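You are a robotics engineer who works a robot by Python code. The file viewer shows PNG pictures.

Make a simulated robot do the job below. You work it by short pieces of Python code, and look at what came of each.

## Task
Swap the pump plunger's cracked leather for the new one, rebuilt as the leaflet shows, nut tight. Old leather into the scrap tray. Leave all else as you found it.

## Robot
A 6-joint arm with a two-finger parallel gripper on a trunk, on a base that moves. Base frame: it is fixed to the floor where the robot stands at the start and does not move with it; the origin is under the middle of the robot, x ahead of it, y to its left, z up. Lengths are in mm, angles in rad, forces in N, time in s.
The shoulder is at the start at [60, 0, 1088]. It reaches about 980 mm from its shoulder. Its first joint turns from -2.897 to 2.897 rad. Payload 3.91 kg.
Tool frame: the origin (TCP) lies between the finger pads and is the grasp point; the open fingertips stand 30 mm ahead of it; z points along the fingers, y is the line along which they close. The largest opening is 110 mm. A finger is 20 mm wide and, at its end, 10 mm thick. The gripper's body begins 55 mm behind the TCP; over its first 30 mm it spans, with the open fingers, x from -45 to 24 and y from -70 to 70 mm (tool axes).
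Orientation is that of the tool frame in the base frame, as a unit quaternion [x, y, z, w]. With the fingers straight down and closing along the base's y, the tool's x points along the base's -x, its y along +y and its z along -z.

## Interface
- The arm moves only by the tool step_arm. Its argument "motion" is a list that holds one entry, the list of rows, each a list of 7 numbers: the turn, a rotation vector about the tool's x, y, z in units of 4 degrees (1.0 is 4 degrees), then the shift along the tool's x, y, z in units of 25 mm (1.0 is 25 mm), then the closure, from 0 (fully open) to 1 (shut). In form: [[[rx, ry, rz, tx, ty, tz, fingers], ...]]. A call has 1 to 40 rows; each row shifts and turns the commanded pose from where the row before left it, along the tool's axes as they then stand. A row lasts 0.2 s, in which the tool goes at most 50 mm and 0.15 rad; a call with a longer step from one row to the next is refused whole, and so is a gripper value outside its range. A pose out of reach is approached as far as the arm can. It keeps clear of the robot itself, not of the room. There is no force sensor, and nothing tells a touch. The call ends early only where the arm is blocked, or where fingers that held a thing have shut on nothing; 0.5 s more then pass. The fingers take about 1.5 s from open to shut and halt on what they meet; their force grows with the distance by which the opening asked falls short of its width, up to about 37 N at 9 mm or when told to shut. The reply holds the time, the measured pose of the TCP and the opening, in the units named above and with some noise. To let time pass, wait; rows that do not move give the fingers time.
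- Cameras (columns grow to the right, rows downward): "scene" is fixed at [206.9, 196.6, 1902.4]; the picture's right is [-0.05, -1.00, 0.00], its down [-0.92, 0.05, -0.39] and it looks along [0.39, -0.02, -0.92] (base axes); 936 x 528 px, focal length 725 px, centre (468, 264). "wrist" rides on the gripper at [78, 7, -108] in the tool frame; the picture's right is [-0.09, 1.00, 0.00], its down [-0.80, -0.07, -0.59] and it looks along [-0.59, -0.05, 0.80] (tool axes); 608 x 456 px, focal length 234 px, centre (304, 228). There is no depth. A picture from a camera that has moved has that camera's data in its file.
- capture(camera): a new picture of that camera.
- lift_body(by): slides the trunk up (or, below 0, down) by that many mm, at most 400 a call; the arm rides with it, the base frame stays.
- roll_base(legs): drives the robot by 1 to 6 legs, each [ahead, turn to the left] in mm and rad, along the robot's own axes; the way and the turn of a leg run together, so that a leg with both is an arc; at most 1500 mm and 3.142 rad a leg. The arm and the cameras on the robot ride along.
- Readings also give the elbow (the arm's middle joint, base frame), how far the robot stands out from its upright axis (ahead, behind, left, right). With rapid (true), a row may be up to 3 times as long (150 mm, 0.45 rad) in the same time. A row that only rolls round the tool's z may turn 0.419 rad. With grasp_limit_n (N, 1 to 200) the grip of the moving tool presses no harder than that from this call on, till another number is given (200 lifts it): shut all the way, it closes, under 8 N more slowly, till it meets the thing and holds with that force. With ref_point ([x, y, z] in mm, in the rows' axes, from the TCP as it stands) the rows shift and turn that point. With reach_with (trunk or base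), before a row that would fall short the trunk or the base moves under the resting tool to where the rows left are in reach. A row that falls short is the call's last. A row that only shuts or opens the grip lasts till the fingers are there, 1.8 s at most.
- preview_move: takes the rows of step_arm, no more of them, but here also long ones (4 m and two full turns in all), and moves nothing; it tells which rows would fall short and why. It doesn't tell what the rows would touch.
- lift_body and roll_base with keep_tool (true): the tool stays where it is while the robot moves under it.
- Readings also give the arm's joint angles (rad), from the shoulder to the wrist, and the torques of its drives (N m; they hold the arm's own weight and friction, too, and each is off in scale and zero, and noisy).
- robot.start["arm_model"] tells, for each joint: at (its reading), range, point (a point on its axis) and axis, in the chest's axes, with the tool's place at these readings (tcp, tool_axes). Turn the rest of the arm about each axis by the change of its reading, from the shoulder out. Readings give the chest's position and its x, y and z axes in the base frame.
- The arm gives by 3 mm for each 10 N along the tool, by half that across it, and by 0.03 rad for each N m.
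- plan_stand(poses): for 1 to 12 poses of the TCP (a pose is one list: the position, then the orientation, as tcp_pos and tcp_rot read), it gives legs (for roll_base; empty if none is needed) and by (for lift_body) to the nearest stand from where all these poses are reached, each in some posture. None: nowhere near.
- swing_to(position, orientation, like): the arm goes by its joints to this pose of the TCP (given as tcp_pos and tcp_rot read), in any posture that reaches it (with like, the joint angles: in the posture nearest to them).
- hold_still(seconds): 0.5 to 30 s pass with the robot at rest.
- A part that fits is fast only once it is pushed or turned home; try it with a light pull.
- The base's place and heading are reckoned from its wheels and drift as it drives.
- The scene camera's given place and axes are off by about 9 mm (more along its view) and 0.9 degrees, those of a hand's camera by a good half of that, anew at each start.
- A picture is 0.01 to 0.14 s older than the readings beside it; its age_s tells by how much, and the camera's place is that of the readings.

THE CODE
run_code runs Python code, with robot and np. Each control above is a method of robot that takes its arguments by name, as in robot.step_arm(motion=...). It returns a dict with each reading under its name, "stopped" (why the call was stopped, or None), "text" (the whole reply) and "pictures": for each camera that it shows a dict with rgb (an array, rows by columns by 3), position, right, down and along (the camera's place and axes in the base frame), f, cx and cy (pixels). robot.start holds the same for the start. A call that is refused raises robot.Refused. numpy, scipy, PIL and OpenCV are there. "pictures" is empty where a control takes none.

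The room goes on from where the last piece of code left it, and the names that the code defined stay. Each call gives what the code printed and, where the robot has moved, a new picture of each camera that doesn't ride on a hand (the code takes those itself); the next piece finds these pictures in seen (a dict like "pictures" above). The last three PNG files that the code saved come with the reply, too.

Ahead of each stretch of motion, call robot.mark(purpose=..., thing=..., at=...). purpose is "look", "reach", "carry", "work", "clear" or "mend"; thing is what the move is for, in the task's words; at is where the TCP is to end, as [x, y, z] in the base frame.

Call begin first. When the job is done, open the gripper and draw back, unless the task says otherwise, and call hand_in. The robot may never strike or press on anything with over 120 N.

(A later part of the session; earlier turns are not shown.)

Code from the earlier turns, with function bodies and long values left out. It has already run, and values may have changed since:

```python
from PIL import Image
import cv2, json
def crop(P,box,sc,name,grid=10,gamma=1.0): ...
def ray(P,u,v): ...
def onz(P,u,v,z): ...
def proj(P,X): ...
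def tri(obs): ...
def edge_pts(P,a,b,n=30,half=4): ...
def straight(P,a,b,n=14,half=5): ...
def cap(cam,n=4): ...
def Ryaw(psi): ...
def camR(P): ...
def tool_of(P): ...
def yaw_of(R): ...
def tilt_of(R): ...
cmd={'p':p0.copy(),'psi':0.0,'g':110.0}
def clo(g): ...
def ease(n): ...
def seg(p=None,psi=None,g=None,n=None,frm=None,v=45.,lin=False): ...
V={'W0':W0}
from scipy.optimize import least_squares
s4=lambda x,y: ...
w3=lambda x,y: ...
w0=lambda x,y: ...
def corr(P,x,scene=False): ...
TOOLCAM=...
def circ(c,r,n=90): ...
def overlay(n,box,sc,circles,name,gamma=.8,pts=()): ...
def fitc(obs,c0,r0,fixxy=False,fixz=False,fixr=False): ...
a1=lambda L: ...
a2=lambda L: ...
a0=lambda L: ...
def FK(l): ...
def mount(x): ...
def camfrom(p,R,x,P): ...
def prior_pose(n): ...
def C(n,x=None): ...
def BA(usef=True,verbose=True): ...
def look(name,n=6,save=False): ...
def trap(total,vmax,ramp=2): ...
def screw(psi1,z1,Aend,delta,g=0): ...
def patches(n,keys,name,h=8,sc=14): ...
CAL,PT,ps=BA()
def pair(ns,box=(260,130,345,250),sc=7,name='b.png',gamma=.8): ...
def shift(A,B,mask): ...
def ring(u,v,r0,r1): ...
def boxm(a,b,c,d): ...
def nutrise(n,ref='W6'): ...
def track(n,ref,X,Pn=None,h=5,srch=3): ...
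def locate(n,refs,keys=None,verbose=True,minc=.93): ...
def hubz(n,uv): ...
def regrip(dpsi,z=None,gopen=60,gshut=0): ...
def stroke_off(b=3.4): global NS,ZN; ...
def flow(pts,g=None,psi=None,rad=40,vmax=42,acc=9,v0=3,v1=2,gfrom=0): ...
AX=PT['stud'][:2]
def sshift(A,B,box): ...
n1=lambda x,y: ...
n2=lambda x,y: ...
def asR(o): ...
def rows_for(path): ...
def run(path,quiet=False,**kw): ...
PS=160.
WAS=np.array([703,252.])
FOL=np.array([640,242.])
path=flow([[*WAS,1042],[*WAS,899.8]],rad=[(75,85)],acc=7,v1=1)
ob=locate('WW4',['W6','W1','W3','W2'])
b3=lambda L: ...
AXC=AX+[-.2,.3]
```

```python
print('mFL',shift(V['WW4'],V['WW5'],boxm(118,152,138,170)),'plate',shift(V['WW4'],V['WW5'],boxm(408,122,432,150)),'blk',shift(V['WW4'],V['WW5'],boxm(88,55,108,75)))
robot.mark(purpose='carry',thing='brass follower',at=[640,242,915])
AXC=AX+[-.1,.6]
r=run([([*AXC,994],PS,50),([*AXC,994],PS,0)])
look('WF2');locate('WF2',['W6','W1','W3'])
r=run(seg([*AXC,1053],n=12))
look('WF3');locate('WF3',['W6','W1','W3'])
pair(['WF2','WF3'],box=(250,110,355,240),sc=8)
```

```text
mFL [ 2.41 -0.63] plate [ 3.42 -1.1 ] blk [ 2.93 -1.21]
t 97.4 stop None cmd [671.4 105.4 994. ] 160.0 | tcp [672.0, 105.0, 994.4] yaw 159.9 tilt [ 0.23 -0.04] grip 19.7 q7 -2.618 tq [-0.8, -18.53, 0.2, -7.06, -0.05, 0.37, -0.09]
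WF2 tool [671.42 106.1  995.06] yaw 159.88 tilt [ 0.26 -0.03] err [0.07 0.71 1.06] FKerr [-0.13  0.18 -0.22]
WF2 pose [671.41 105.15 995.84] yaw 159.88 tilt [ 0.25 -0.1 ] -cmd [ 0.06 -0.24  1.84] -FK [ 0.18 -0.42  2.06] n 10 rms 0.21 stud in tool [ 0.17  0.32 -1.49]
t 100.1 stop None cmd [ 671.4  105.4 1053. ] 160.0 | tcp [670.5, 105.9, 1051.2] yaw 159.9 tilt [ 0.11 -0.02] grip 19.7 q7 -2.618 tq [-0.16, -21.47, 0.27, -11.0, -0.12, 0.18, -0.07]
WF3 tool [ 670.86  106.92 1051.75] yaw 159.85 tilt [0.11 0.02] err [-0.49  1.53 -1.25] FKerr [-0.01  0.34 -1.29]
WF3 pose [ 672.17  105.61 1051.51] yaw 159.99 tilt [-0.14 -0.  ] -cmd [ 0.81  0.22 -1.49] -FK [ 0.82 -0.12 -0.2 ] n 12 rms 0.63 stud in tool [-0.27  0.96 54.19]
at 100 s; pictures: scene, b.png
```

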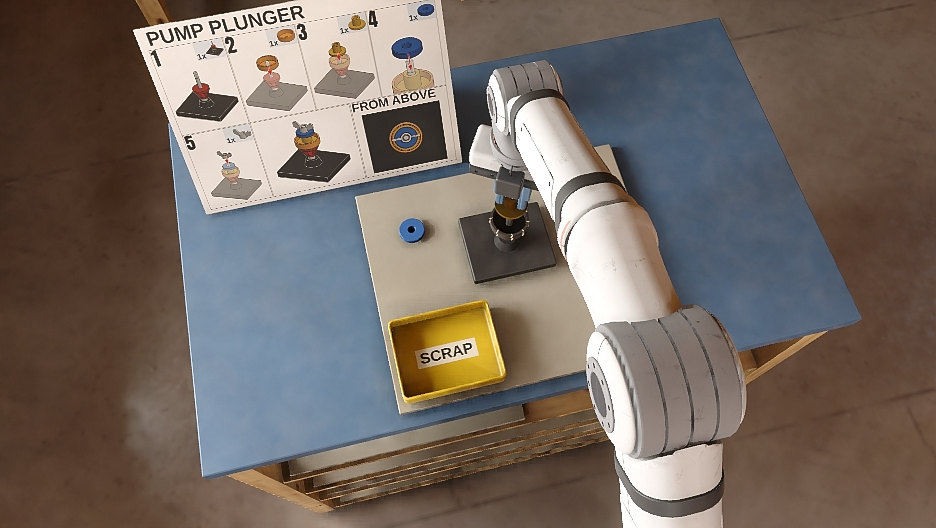

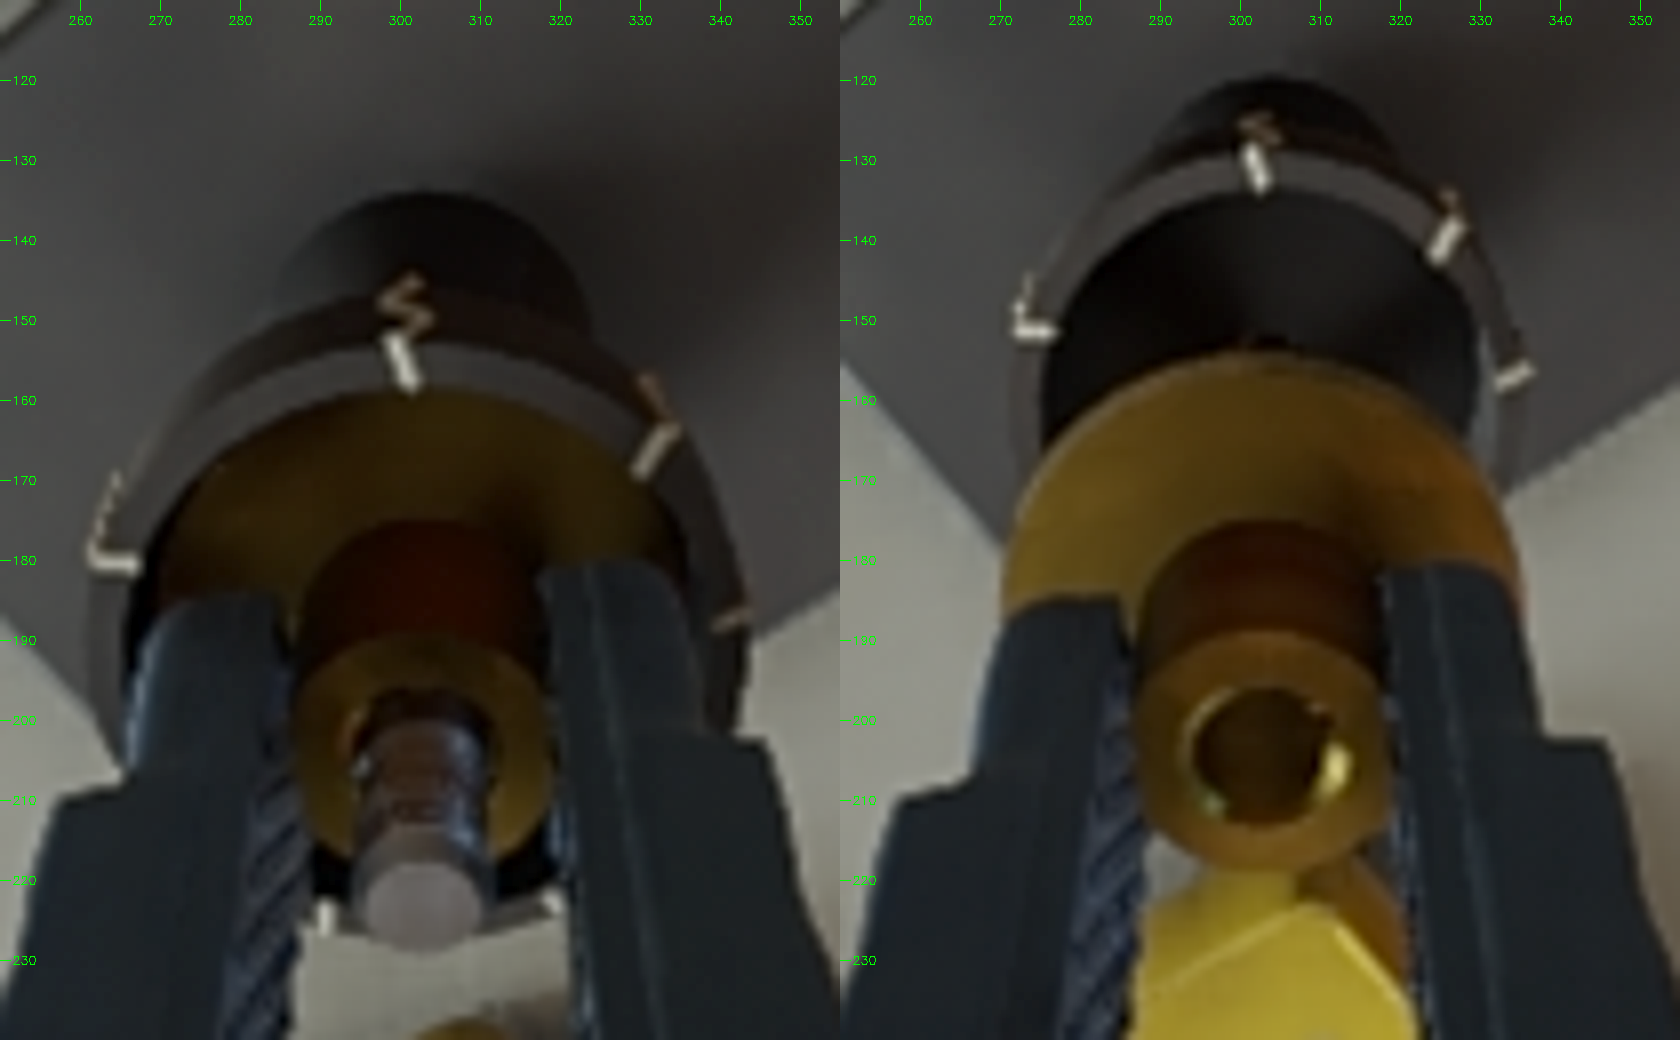

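```python
def fitT(uvs,c0,r0,free='xyzr'):
    T=corr(TOOLCAM,CAL);x0=np.r_[c0,r0].astype(float);m=np.array([k in free for k in 'xyzr'])
    def res(y):
        x=x0.copy();x[m]=y
        return [np.linalg.norm((onz(T,u,v,x[2])-x[:3])[:2])-x[3] for u,v in uvs]
    s=least_squares(res,x0[m]);x=x0.copy();x[m]=s.x;return x.round(2),round(float(np.std(s.fun)),2)
f3=lambda L:[(250+(x-840)/8,110+y/8) for x,y in L]
print('hub top',fitT(f3([(1265,629),(1170,665),(1133,750),(1170,835),(1265,872),(1355,835),(1392,750),(1355,662)]),[0,0,20],10,'yzr'))
print('hub base',fitT(f3([(1265,520),(1180,550),(1350,552)]),[0,0,40],10.3,'z'))
print('flange sil',fitT(f3([(1265,349),(1130,385),(1400,385),(1040,465),(1490,470)]),[0,0,45],23,'zr'))
print('flange top',fitT(f3([(1265,363),(1130,400),(1001,590),(1523,580),(1045,480)]),[0,0,45],23,'zr'))
crop(V['WF3'],(262,140,345,200),18,'a.png',grid=5,gamma=.6)
V['S4']=cap('scene',8);overlay('S4',(480,175,540,255),13,[([*AX,1051.8-45],23),([*AX,998],4.2),([*AX,963.2],28),([*AX,946],27)],'b.png',gamma=.6);
```

```text
hub top (array([ 0.  ,  0.05, 18.81, 10.55]), 0.31)
hub base (array([ 0.  ,  0.  , 40.08, 10.3 ]), 0.07)
flange sil (array([ 0.  ,  0.  , 44.4 , 23.14]), 0.07)
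flange top (array([ 0.  ,  0.  , 41.49, 22.84]), 0.2)
at 100 s; pictures: a.png, b.png
```

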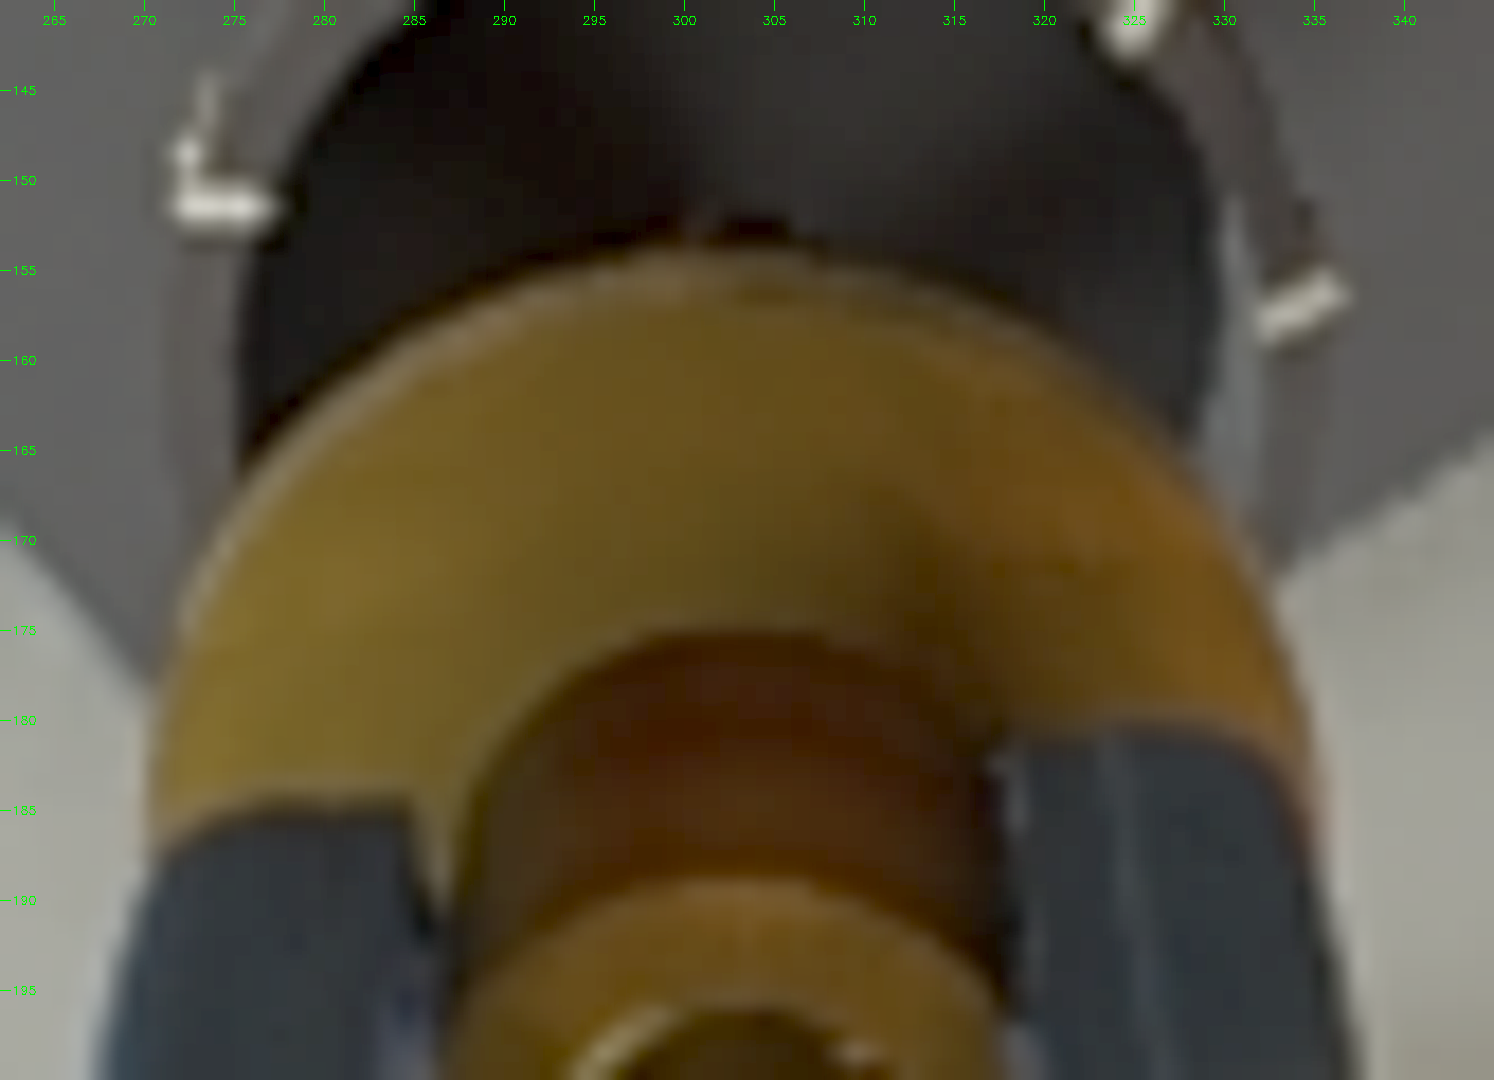

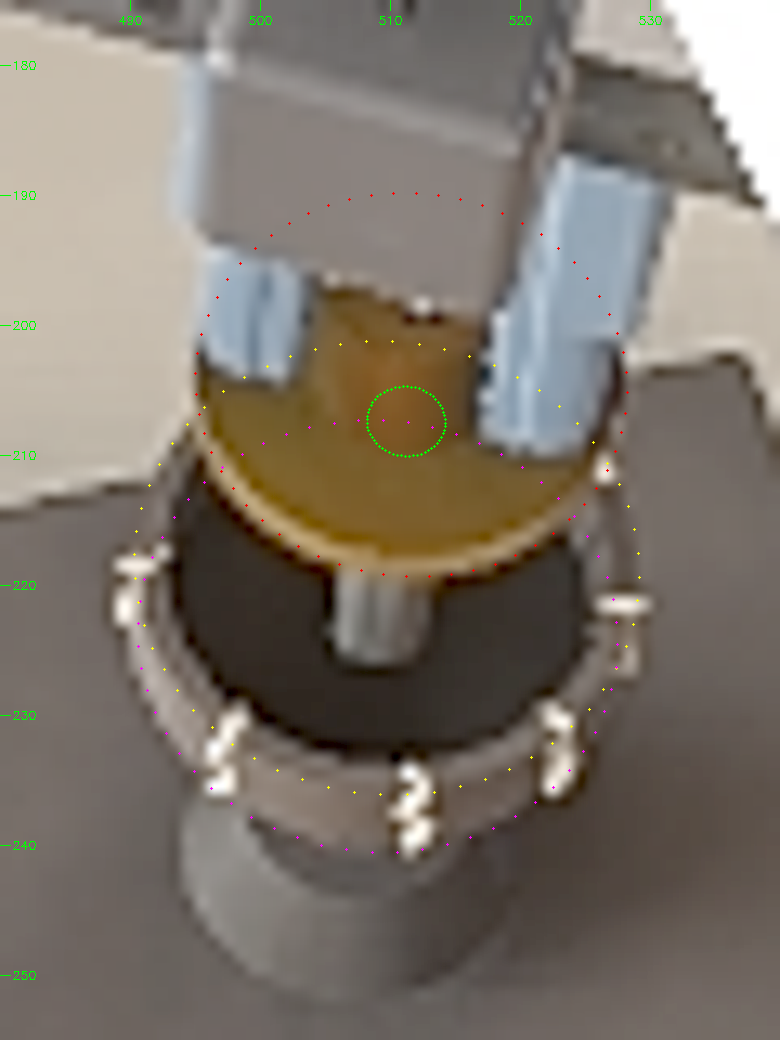

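```python
robot.mark(purpose='carry',thing='brass follower',at=[640,242,915])
r=run(flow([[*FOL,1060],[*FOL,915]],rad=[(75,85)],acc=7,v1=1));look('WF4')
crop(V['WF4'],(0,0,608,300),3,'a.png',grid=20,gamma=.8);
print(shift(V['WF3'],V['WF4'],ring(302.5,203,0,14)))
```

```text
t 102.8 stop None cmd [640. 242. 915.] 160.0 | tcp [640.6, 242.1, 916.6] yaw 159.9 tilt [ 0.23 -0.04] grip 19.7 q7 -2.393 tq [0.25, -19.52, 0.29, -7.33, -0.01, -0.08, -0.12]
WF4 tool [639.78 243.39 917.05] yaw 159.89 tilt [ 0.18 -0.03] err [-0.22  1.39  2.05] FKerr [-0.34  0.61  1.04]
[-0.02  0.07]
at 103 s; pictures: scene, a.png
```

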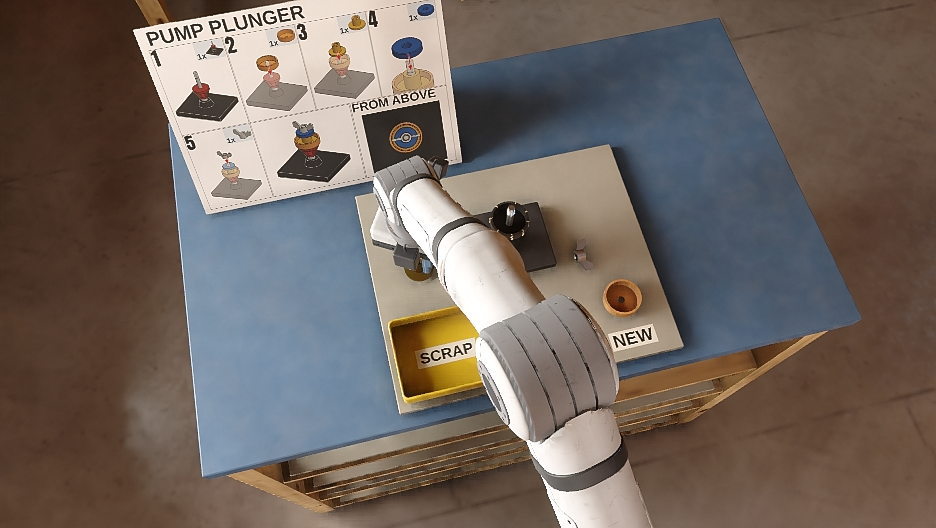

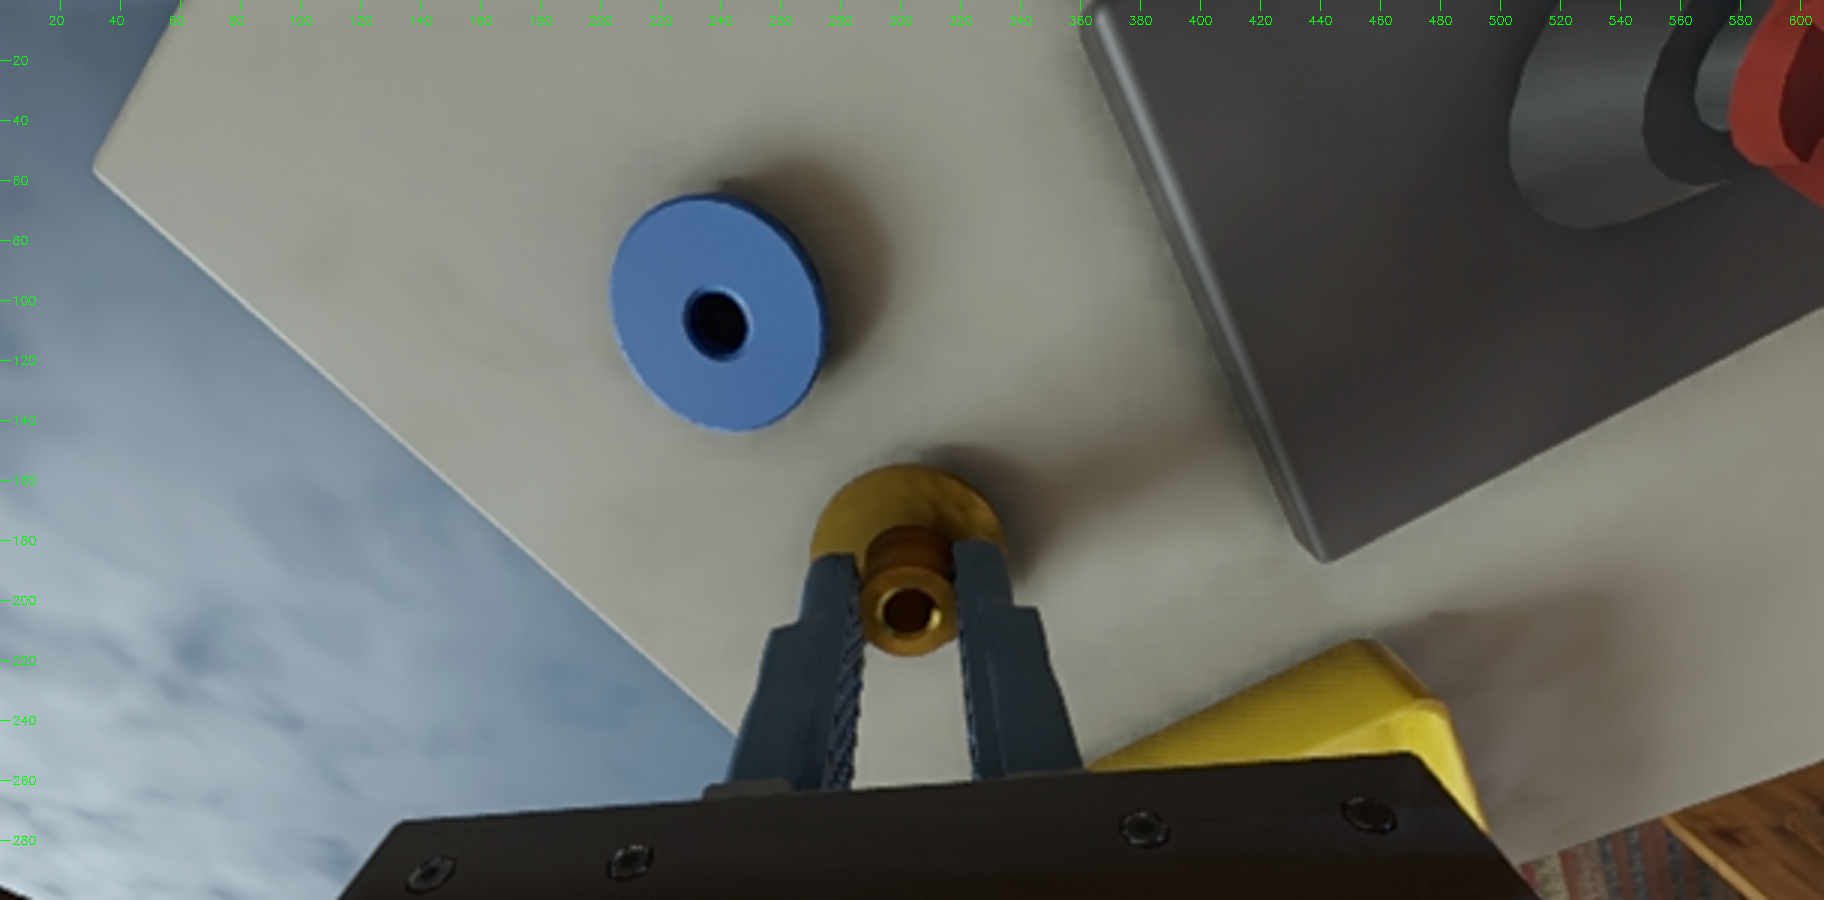

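```python
robot.mark(purpose='clear',thing='brass follower',at=[640,242,1000])
r=run([(cmd['p'],PS,36)]);look('WF5');print(shift(V['WF4'],V['WF5'],ring(302.5,203,0,14)),'washer',shift(V['WF4'],V['WF5'],boxm(200,60,280,145)),'plate',shift(V['WF4'],V['WF5'],boxm(425,170,460,195)))
robot.mark(purpose='reach',thing='cracked leather',at=[671.4,105.2,978])
AXC=AX+[-.1,.5]
r=run(flow([[*FOL,1052],[*AXC,1052],[*AXC,977]],g=74,gfrom=30,rad=[(80,70),(45,22)],acc=7,v1=1))
look('WL1');locate('WL1',['W6','W1','W3'])
overlay('WL1',(230,130,380,260),8,[([*AX,998.2],4.2),([*AX,963.2],28),([*AX,963.2],24.3),([*AX,950],5.5),([*AX,946],27)],'b.png',gamma=.6);
```

```text
t 103.6 stop None cmd [640. 242. 915.] 160.0 | tcp [641.0, 242.9, 913.7] yaw 159.9 tilt [ 0.11 -0.02] grip 35.9 q7 -2.393 tq [-0.01, -23.17, 0.27, -8.65, -0.11, -0.05, -0.08]
WF5 tool [640.48 243.01 912.92] yaw 159.91 tilt [ 0.14 -0.05] err [ 0.48  1.01 -2.08] FKerr [ 0.21  0.83 -2.67]
[0.02 3.03] washer [-1.01  0.97] plate [2.41 2.48]
t 106.9 stop None cmd [671.4 105.3 977. ] 160.0 | tcp [671.9, 105.6, 975.0] yaw 159.9 tilt [ 0.11 -0.02] grip 74.0 q7 -2.618 tq [-0.28, -22.25, 0.21, -9.19, -0.1, -0.03, -0.06]
WL1 tool [671.51 106.   975.31] yaw 159.90 tilt [ 0.15 -0.07] err [ 0.15  0.7  -1.69] FKerr [-0.36  0.42 -2.11]
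WL1 pose [671.53 105.28 976.3 ] yaw 159.90 tilt [ 0.18 -0.13] -cmd [ 0.18 -0.01 -0.7 ] -FK [ 0.54 -0.43  1.4 ] n 10 rms 0.27 stud in tool [  0.18   0.51 -21.03]
at 107 s; pictures: scene, b.png
```

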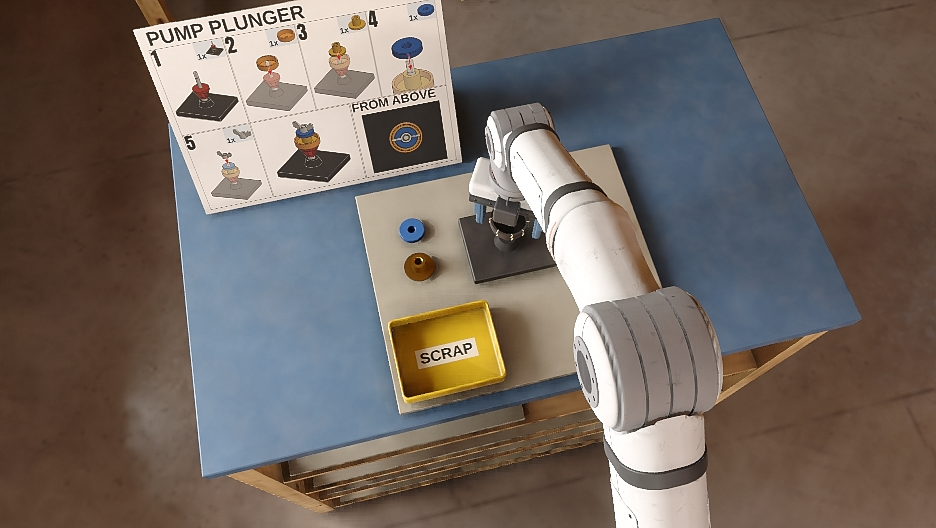

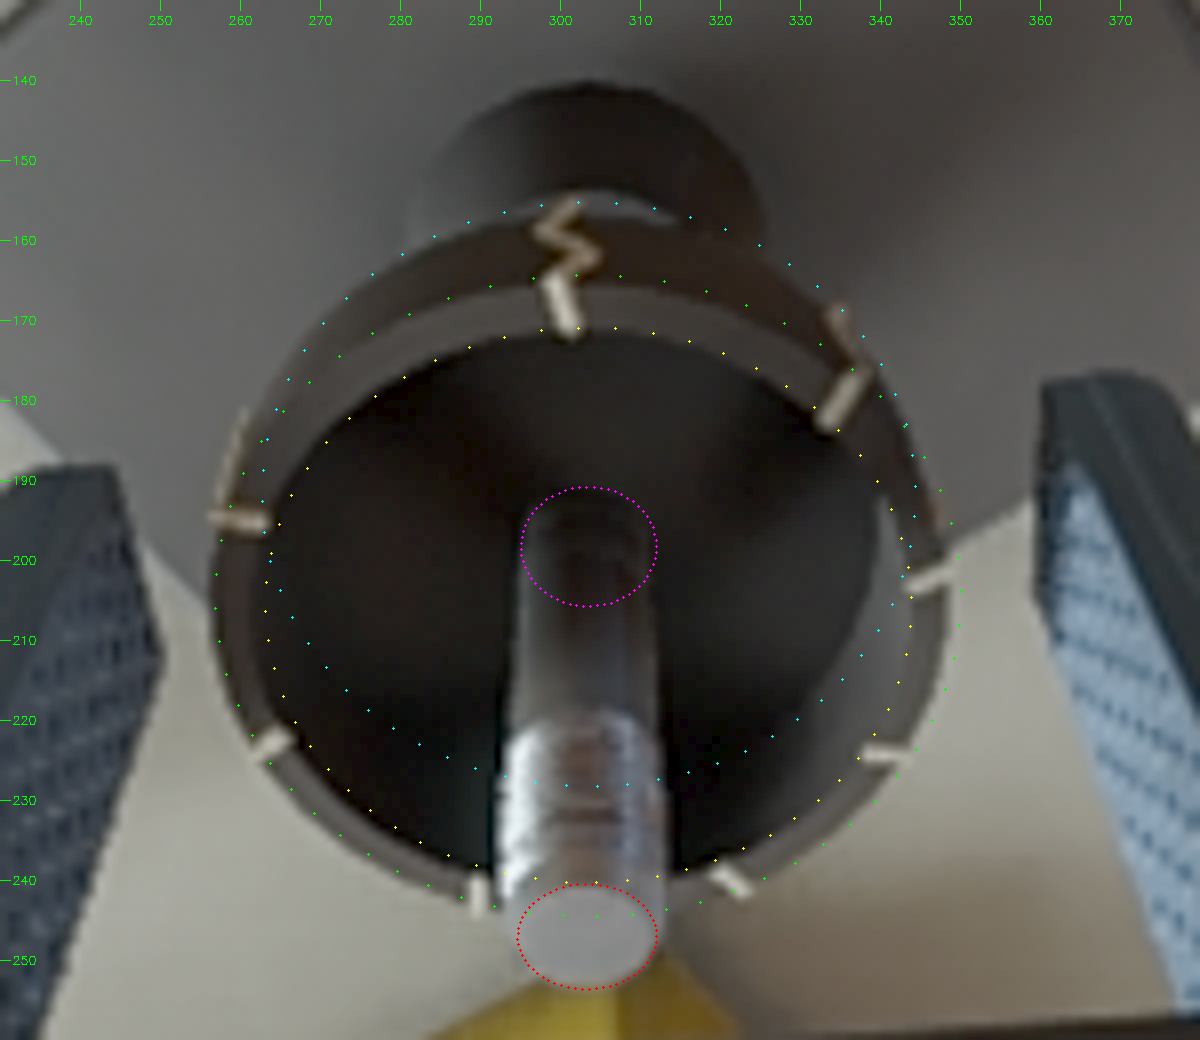

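```python
robot.mark(purpose='carry',thing='cracked leather',at=[502,205,905])
AXC=AX+[-.1,.35]
r=run([([*AXC,978],PS,74),([*AXC,978],PS,0)])
look('WL2');locate('WL2',['W6','W1','W3'])
r=run(seg([*AXC,1042],n=12))
look('WL3');locate('WL3',['W6','W1','W3'])
pair(['WL2','WL3'],box=(245,130,360,260),sc=7,gamma=.6)
cs=[onz(C('S0'),*s4(*q),875) for q in [(300,1043),(539,990),(556,1060),(315,1117)]];print(np.mean(cs,0))
print([onz(C('S0'),*s4(*q),908).round(0) for q in [(190,925),(590,838),(668,1155),(255,1255)]])
print(tri([(C('S0'),*s4(584,845)),(C('WF4'),*w3(1437,706)),(C('WW1'),*w3(927,733))]))
```

```text
t 108.1 stop None cmd [671.4 105.1 978. ] 160.0 | tcp [671.6, 103.7, 976.8] yaw 159.9 tilt [ 0.11 -0.02] grip 55.5 q7 -2.62 tq [-0.17, -21.2, 0.38, -9.47, -0.07, -0.05, -0.09]
WL2 tool [671.55 105.41 977.09] yaw 159.85 tilt [ 0.1  -0.02] err [ 0.19  0.27 -0.91] FKerr [ 0.2  -0.67 -1.99]
WL2 pose [671.95 104.57 977.45] yaw 159.92 tilt [ 0.12 -0.09] -cmd [ 0.59 -0.58 -0.55] -FK [0.39 0.09 1.44] n 10 rms 0.31 stud in tool [ -0.49  -0.03 -19.88]
t 110.7 stop None cmd [ 671.4  105.1 1042. ] 160.0 | tcp [672.0, 105.7, 1040.3] yaw 159.9 tilt [ 0.23 -0.04] grip 55.5 q7 -2.62 tq [-0.1, -21.32, 0.31, -10.17, -0.11, 0.14, -0.07]
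WL3 tool [ 671.53  106.68 1040.2 ] yaw 159.89 tilt [0.21 0.01] err [ 0.17  1.53 -1.8 ] FKerr [-0.01  0.62 -2.52]
WL3 pose [ 672.06  104.88 1040.21] yaw 159.98 tilt [ 0.04 -0.01] -cmd [ 0.7  -0.27 -1.79] -FK [ 0.71 -0.88  0.74] n 11 rms 0.39 stud in tool [-0.57  0.29 42.89]
[501.89257826 205.05993905 875.        ]
[array([544., 288., 908.]), array([569., 142., 908.]), array([451., 123., 908.]), array([424., 267., 908.])]
(array([569.61634458, 144.93013438, 899.65642127]), [array([-0.5,  0.2]), array([ 1.1, -2.7]), array([0.1, 1.2])])
at 111 s; pictures: scene, b.png
```

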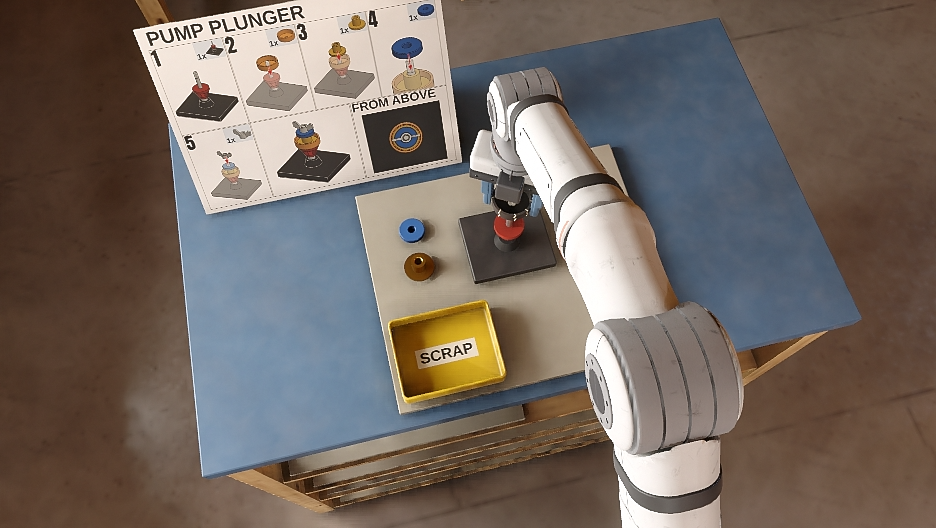

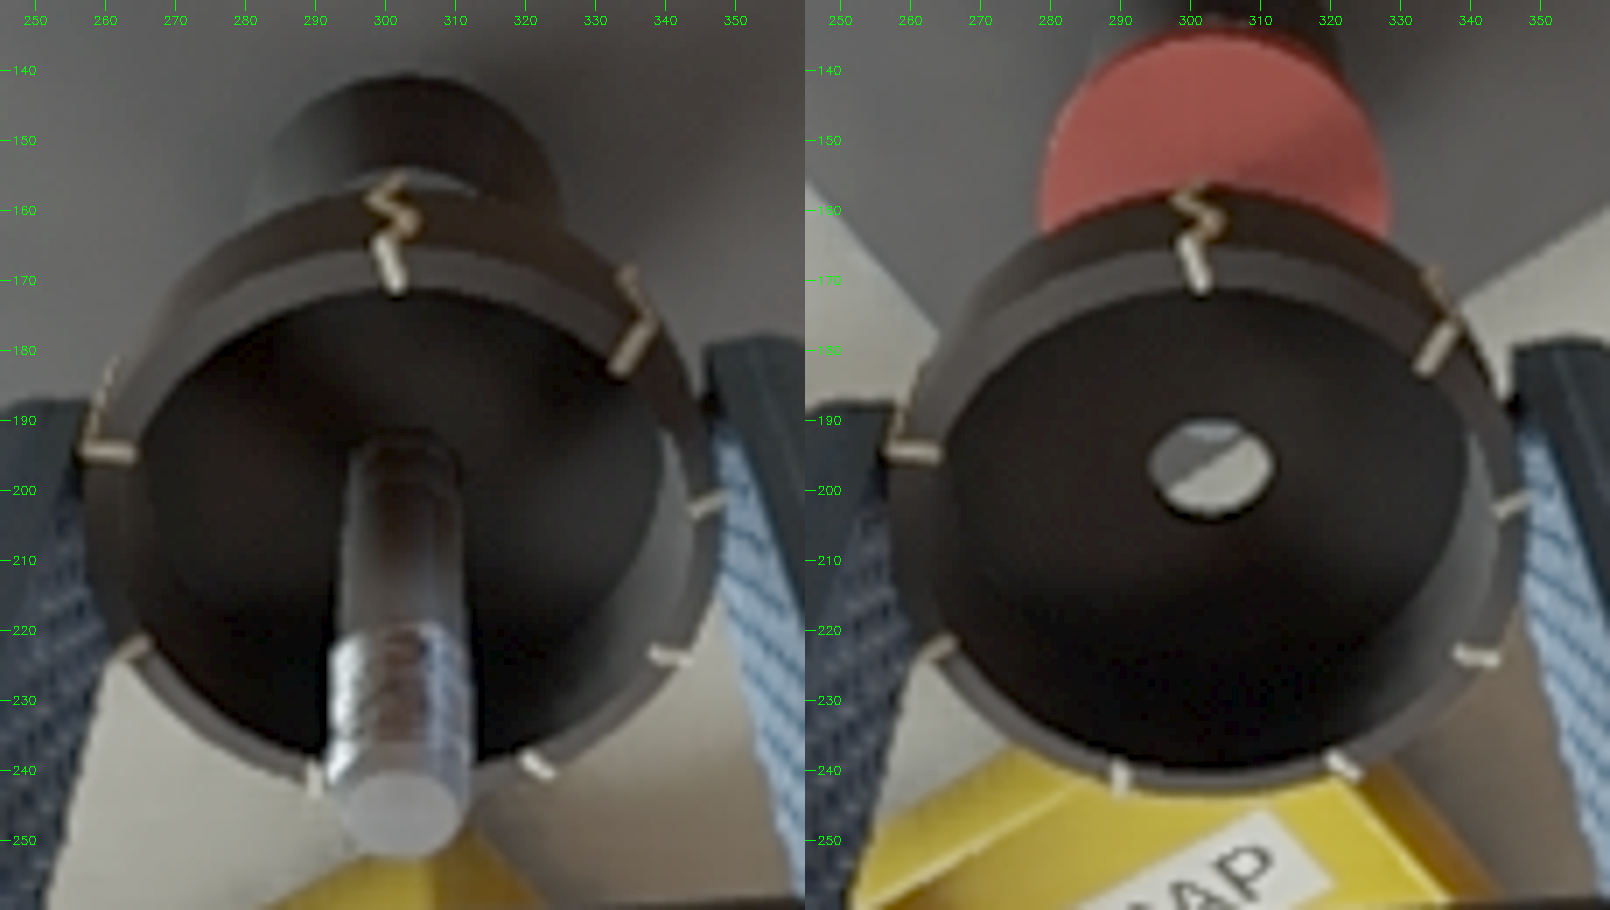

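```python
TR=np.array([502,205.])
robot.mark(purpose='carry',thing='cracked leather',at=[502,205,906])
r=run(flow([[*TR,1046],[*TR,906.5]],rad=[(110,90)],acc=7,v1=1));look('WL4')
crop(V['WL4'],(0,0,608,300),3,'a.png',grid=20,gamma=.8);
NEW=PT['hole'][:2]
a=overlay('WW1',(445,130,535,210),9,[([*NEW,887.5],27.7),([*NEW,887.5],24.3),([*NEW,874.5],5.7),([*NEW,871.5],26.5)],'b.png');b=overlay('W1',(275,105,335,165),12,[([*NEW,887.5],27.7),([*NEW,887.5],24.3),([*NEW,874.5],5.7),([*NEW,871.5],26.5)],'b.png');Image.fromarray(np.hstack([a,b])).save('b.png')
```

```text
t 113.8 stop None cmd [502.  205.  906.5] 160.0 | tcp [501.8, 203.3, 907.7] yaw 159.9 tilt [ 0.11 -0.02] grip 55.5 q7 -2.356 tq [-0.76, -16.33, 0.34, -6.08, -0.12, -0.14, -0.02]
WL4 tool [502.28 204.35 907.55] yaw 159.88 tilt [ 0.13 -0.03] err [ 0.28 -0.65  1.05] FKerr [ 0.3  -1.34 -0.04]
at 114 s; pictures: scene, a.png, b.png
```

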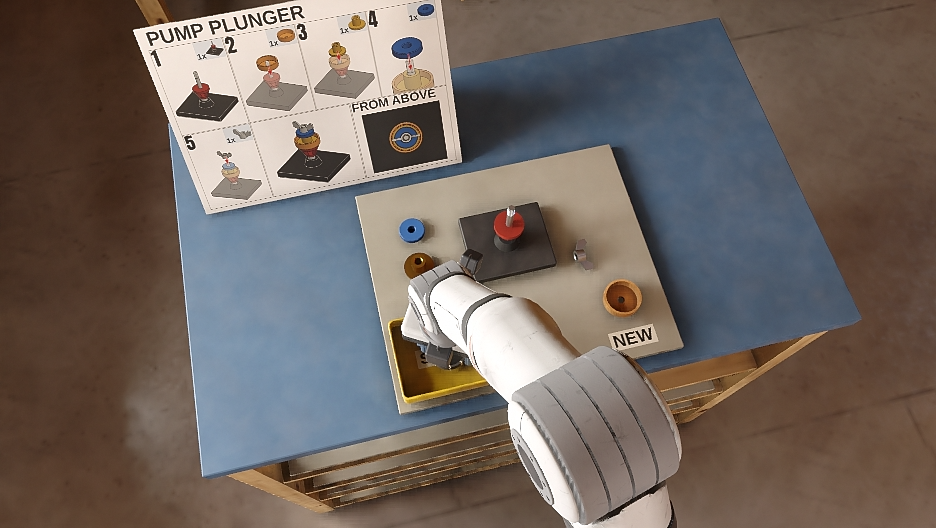

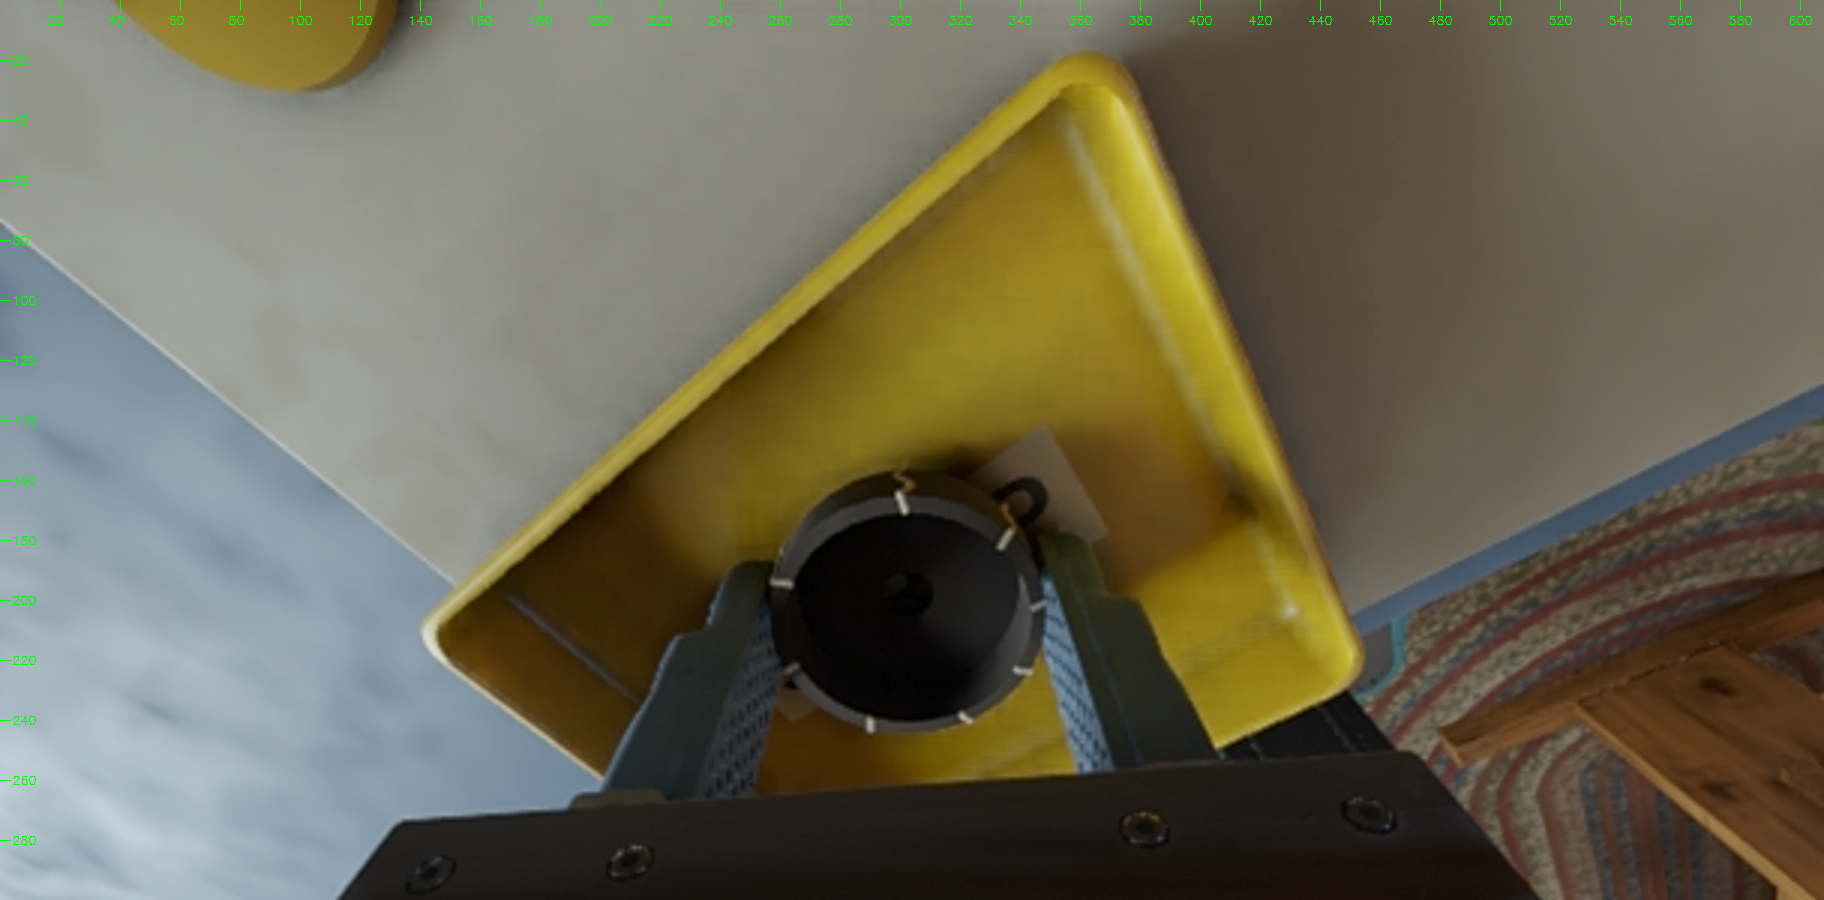

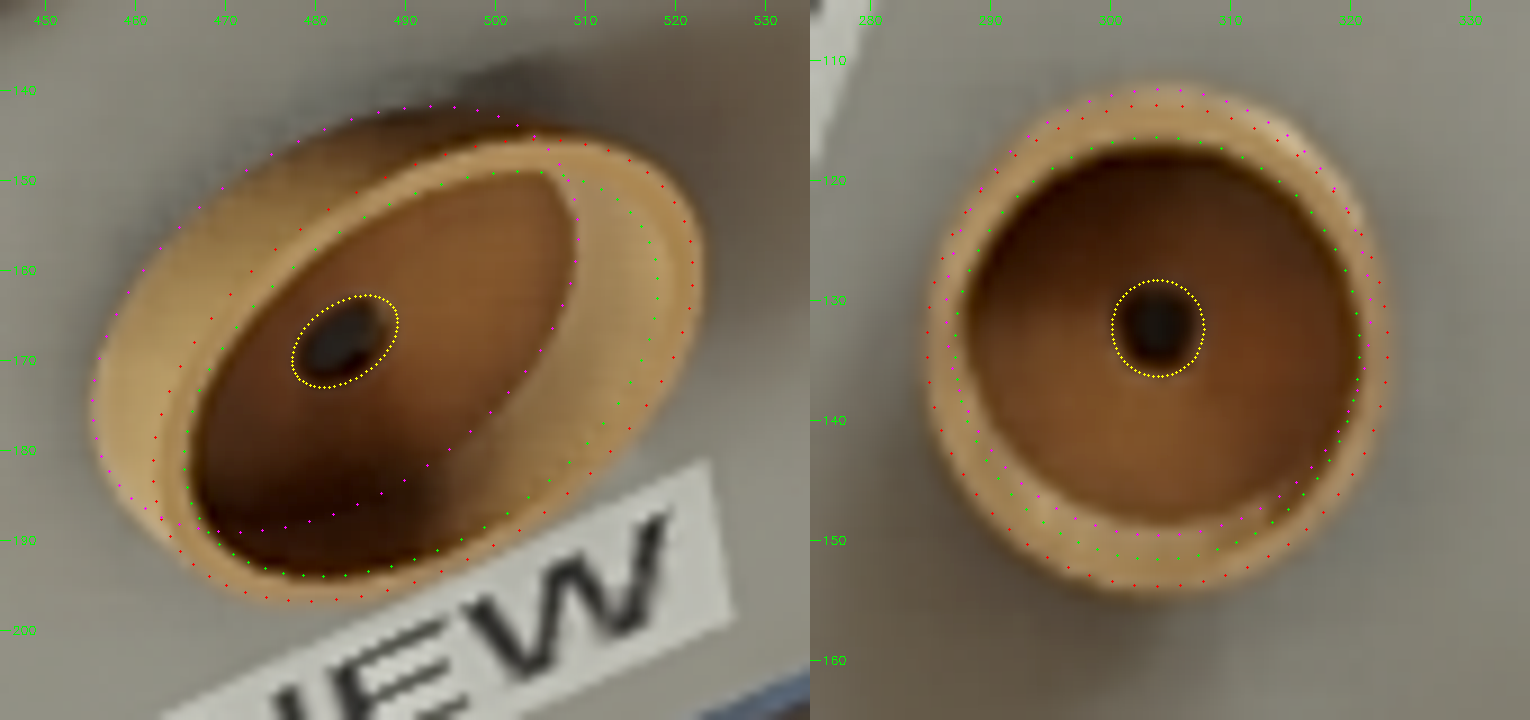

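```python
robot.mark(purpose='clear',thing='cracked leather',at=[502,205,970])
r=run([(cmd['p'],PS,72)])
NEW=np.array([569.6,-60.2])
robot.mark(purpose='reach',thing='new leather',at=[569.6,-60.2,904])
r=run(flow([[*TR,985],[*NEW,985],[*NEW,903.8]],rad=[(45,90),(90,50)],acc=7,v1=1));look('WM1')
T=corr(TOOLCAM,CAL)
def overT(n,box,sc,circles,name,gamma=.8):
    a=crop(V[n],box,sc,name,gamma=gamma);cols=[(255,0,0),(0,255,0),(255,255,0),(255,0,255),(0,255,255),(255,128,0),(255,255,255)]
    for i,(c,r) in enumerate(circles):
        for u,v in (proj(T,circ(c,r,60))-box[:2])*sc: cv2.circle(a,(int(round(u)),int(round(v))),1,cols[i%7],-1)
    Image.fromarray(a).save(name);return a
overT('WM1',(230,130,380,260),8,[([0,0,15],27.7),([0,0,15],24.3),([0,0,29],5.7),([0,0,32],26.5)],'b.png');
crop(V['WM1'],(0,0,608,300),3,'a.png',grid=20,gamma=.8);
```

```text
t 114.6 stop None cmd [502.  205.  906.5] 160.0 | tcp [501.9, 203.3, 907.7] yaw 159.9 tilt [ 0.11 -0.02] grip 72.4 q7 -2.358 tq [-0.55, -15.72, 0.44, -5.92, -0.17, -0.02, -0.04]
t 118.2 stop None cmd [569.6 -60.2 903.8] 160.0 | tcp [569.2, -60.3, 902.5] yaw 159.9 tilt [ 0.11 -0.02] grip 72.2 q7 -2.908 tq [-0.41, -18.12, 0.26, -7.51, -0.04, -0.19, -0.1]
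WM1 tool [568.99 -59.63 902.66] yaw 159.91 tilt [0.14 0.  ] err [-0.61  0.57 -1.14] FKerr [-0.58  0.81 -1.3 ]
at 118 s; pictures: scene, b.png, a.png
```

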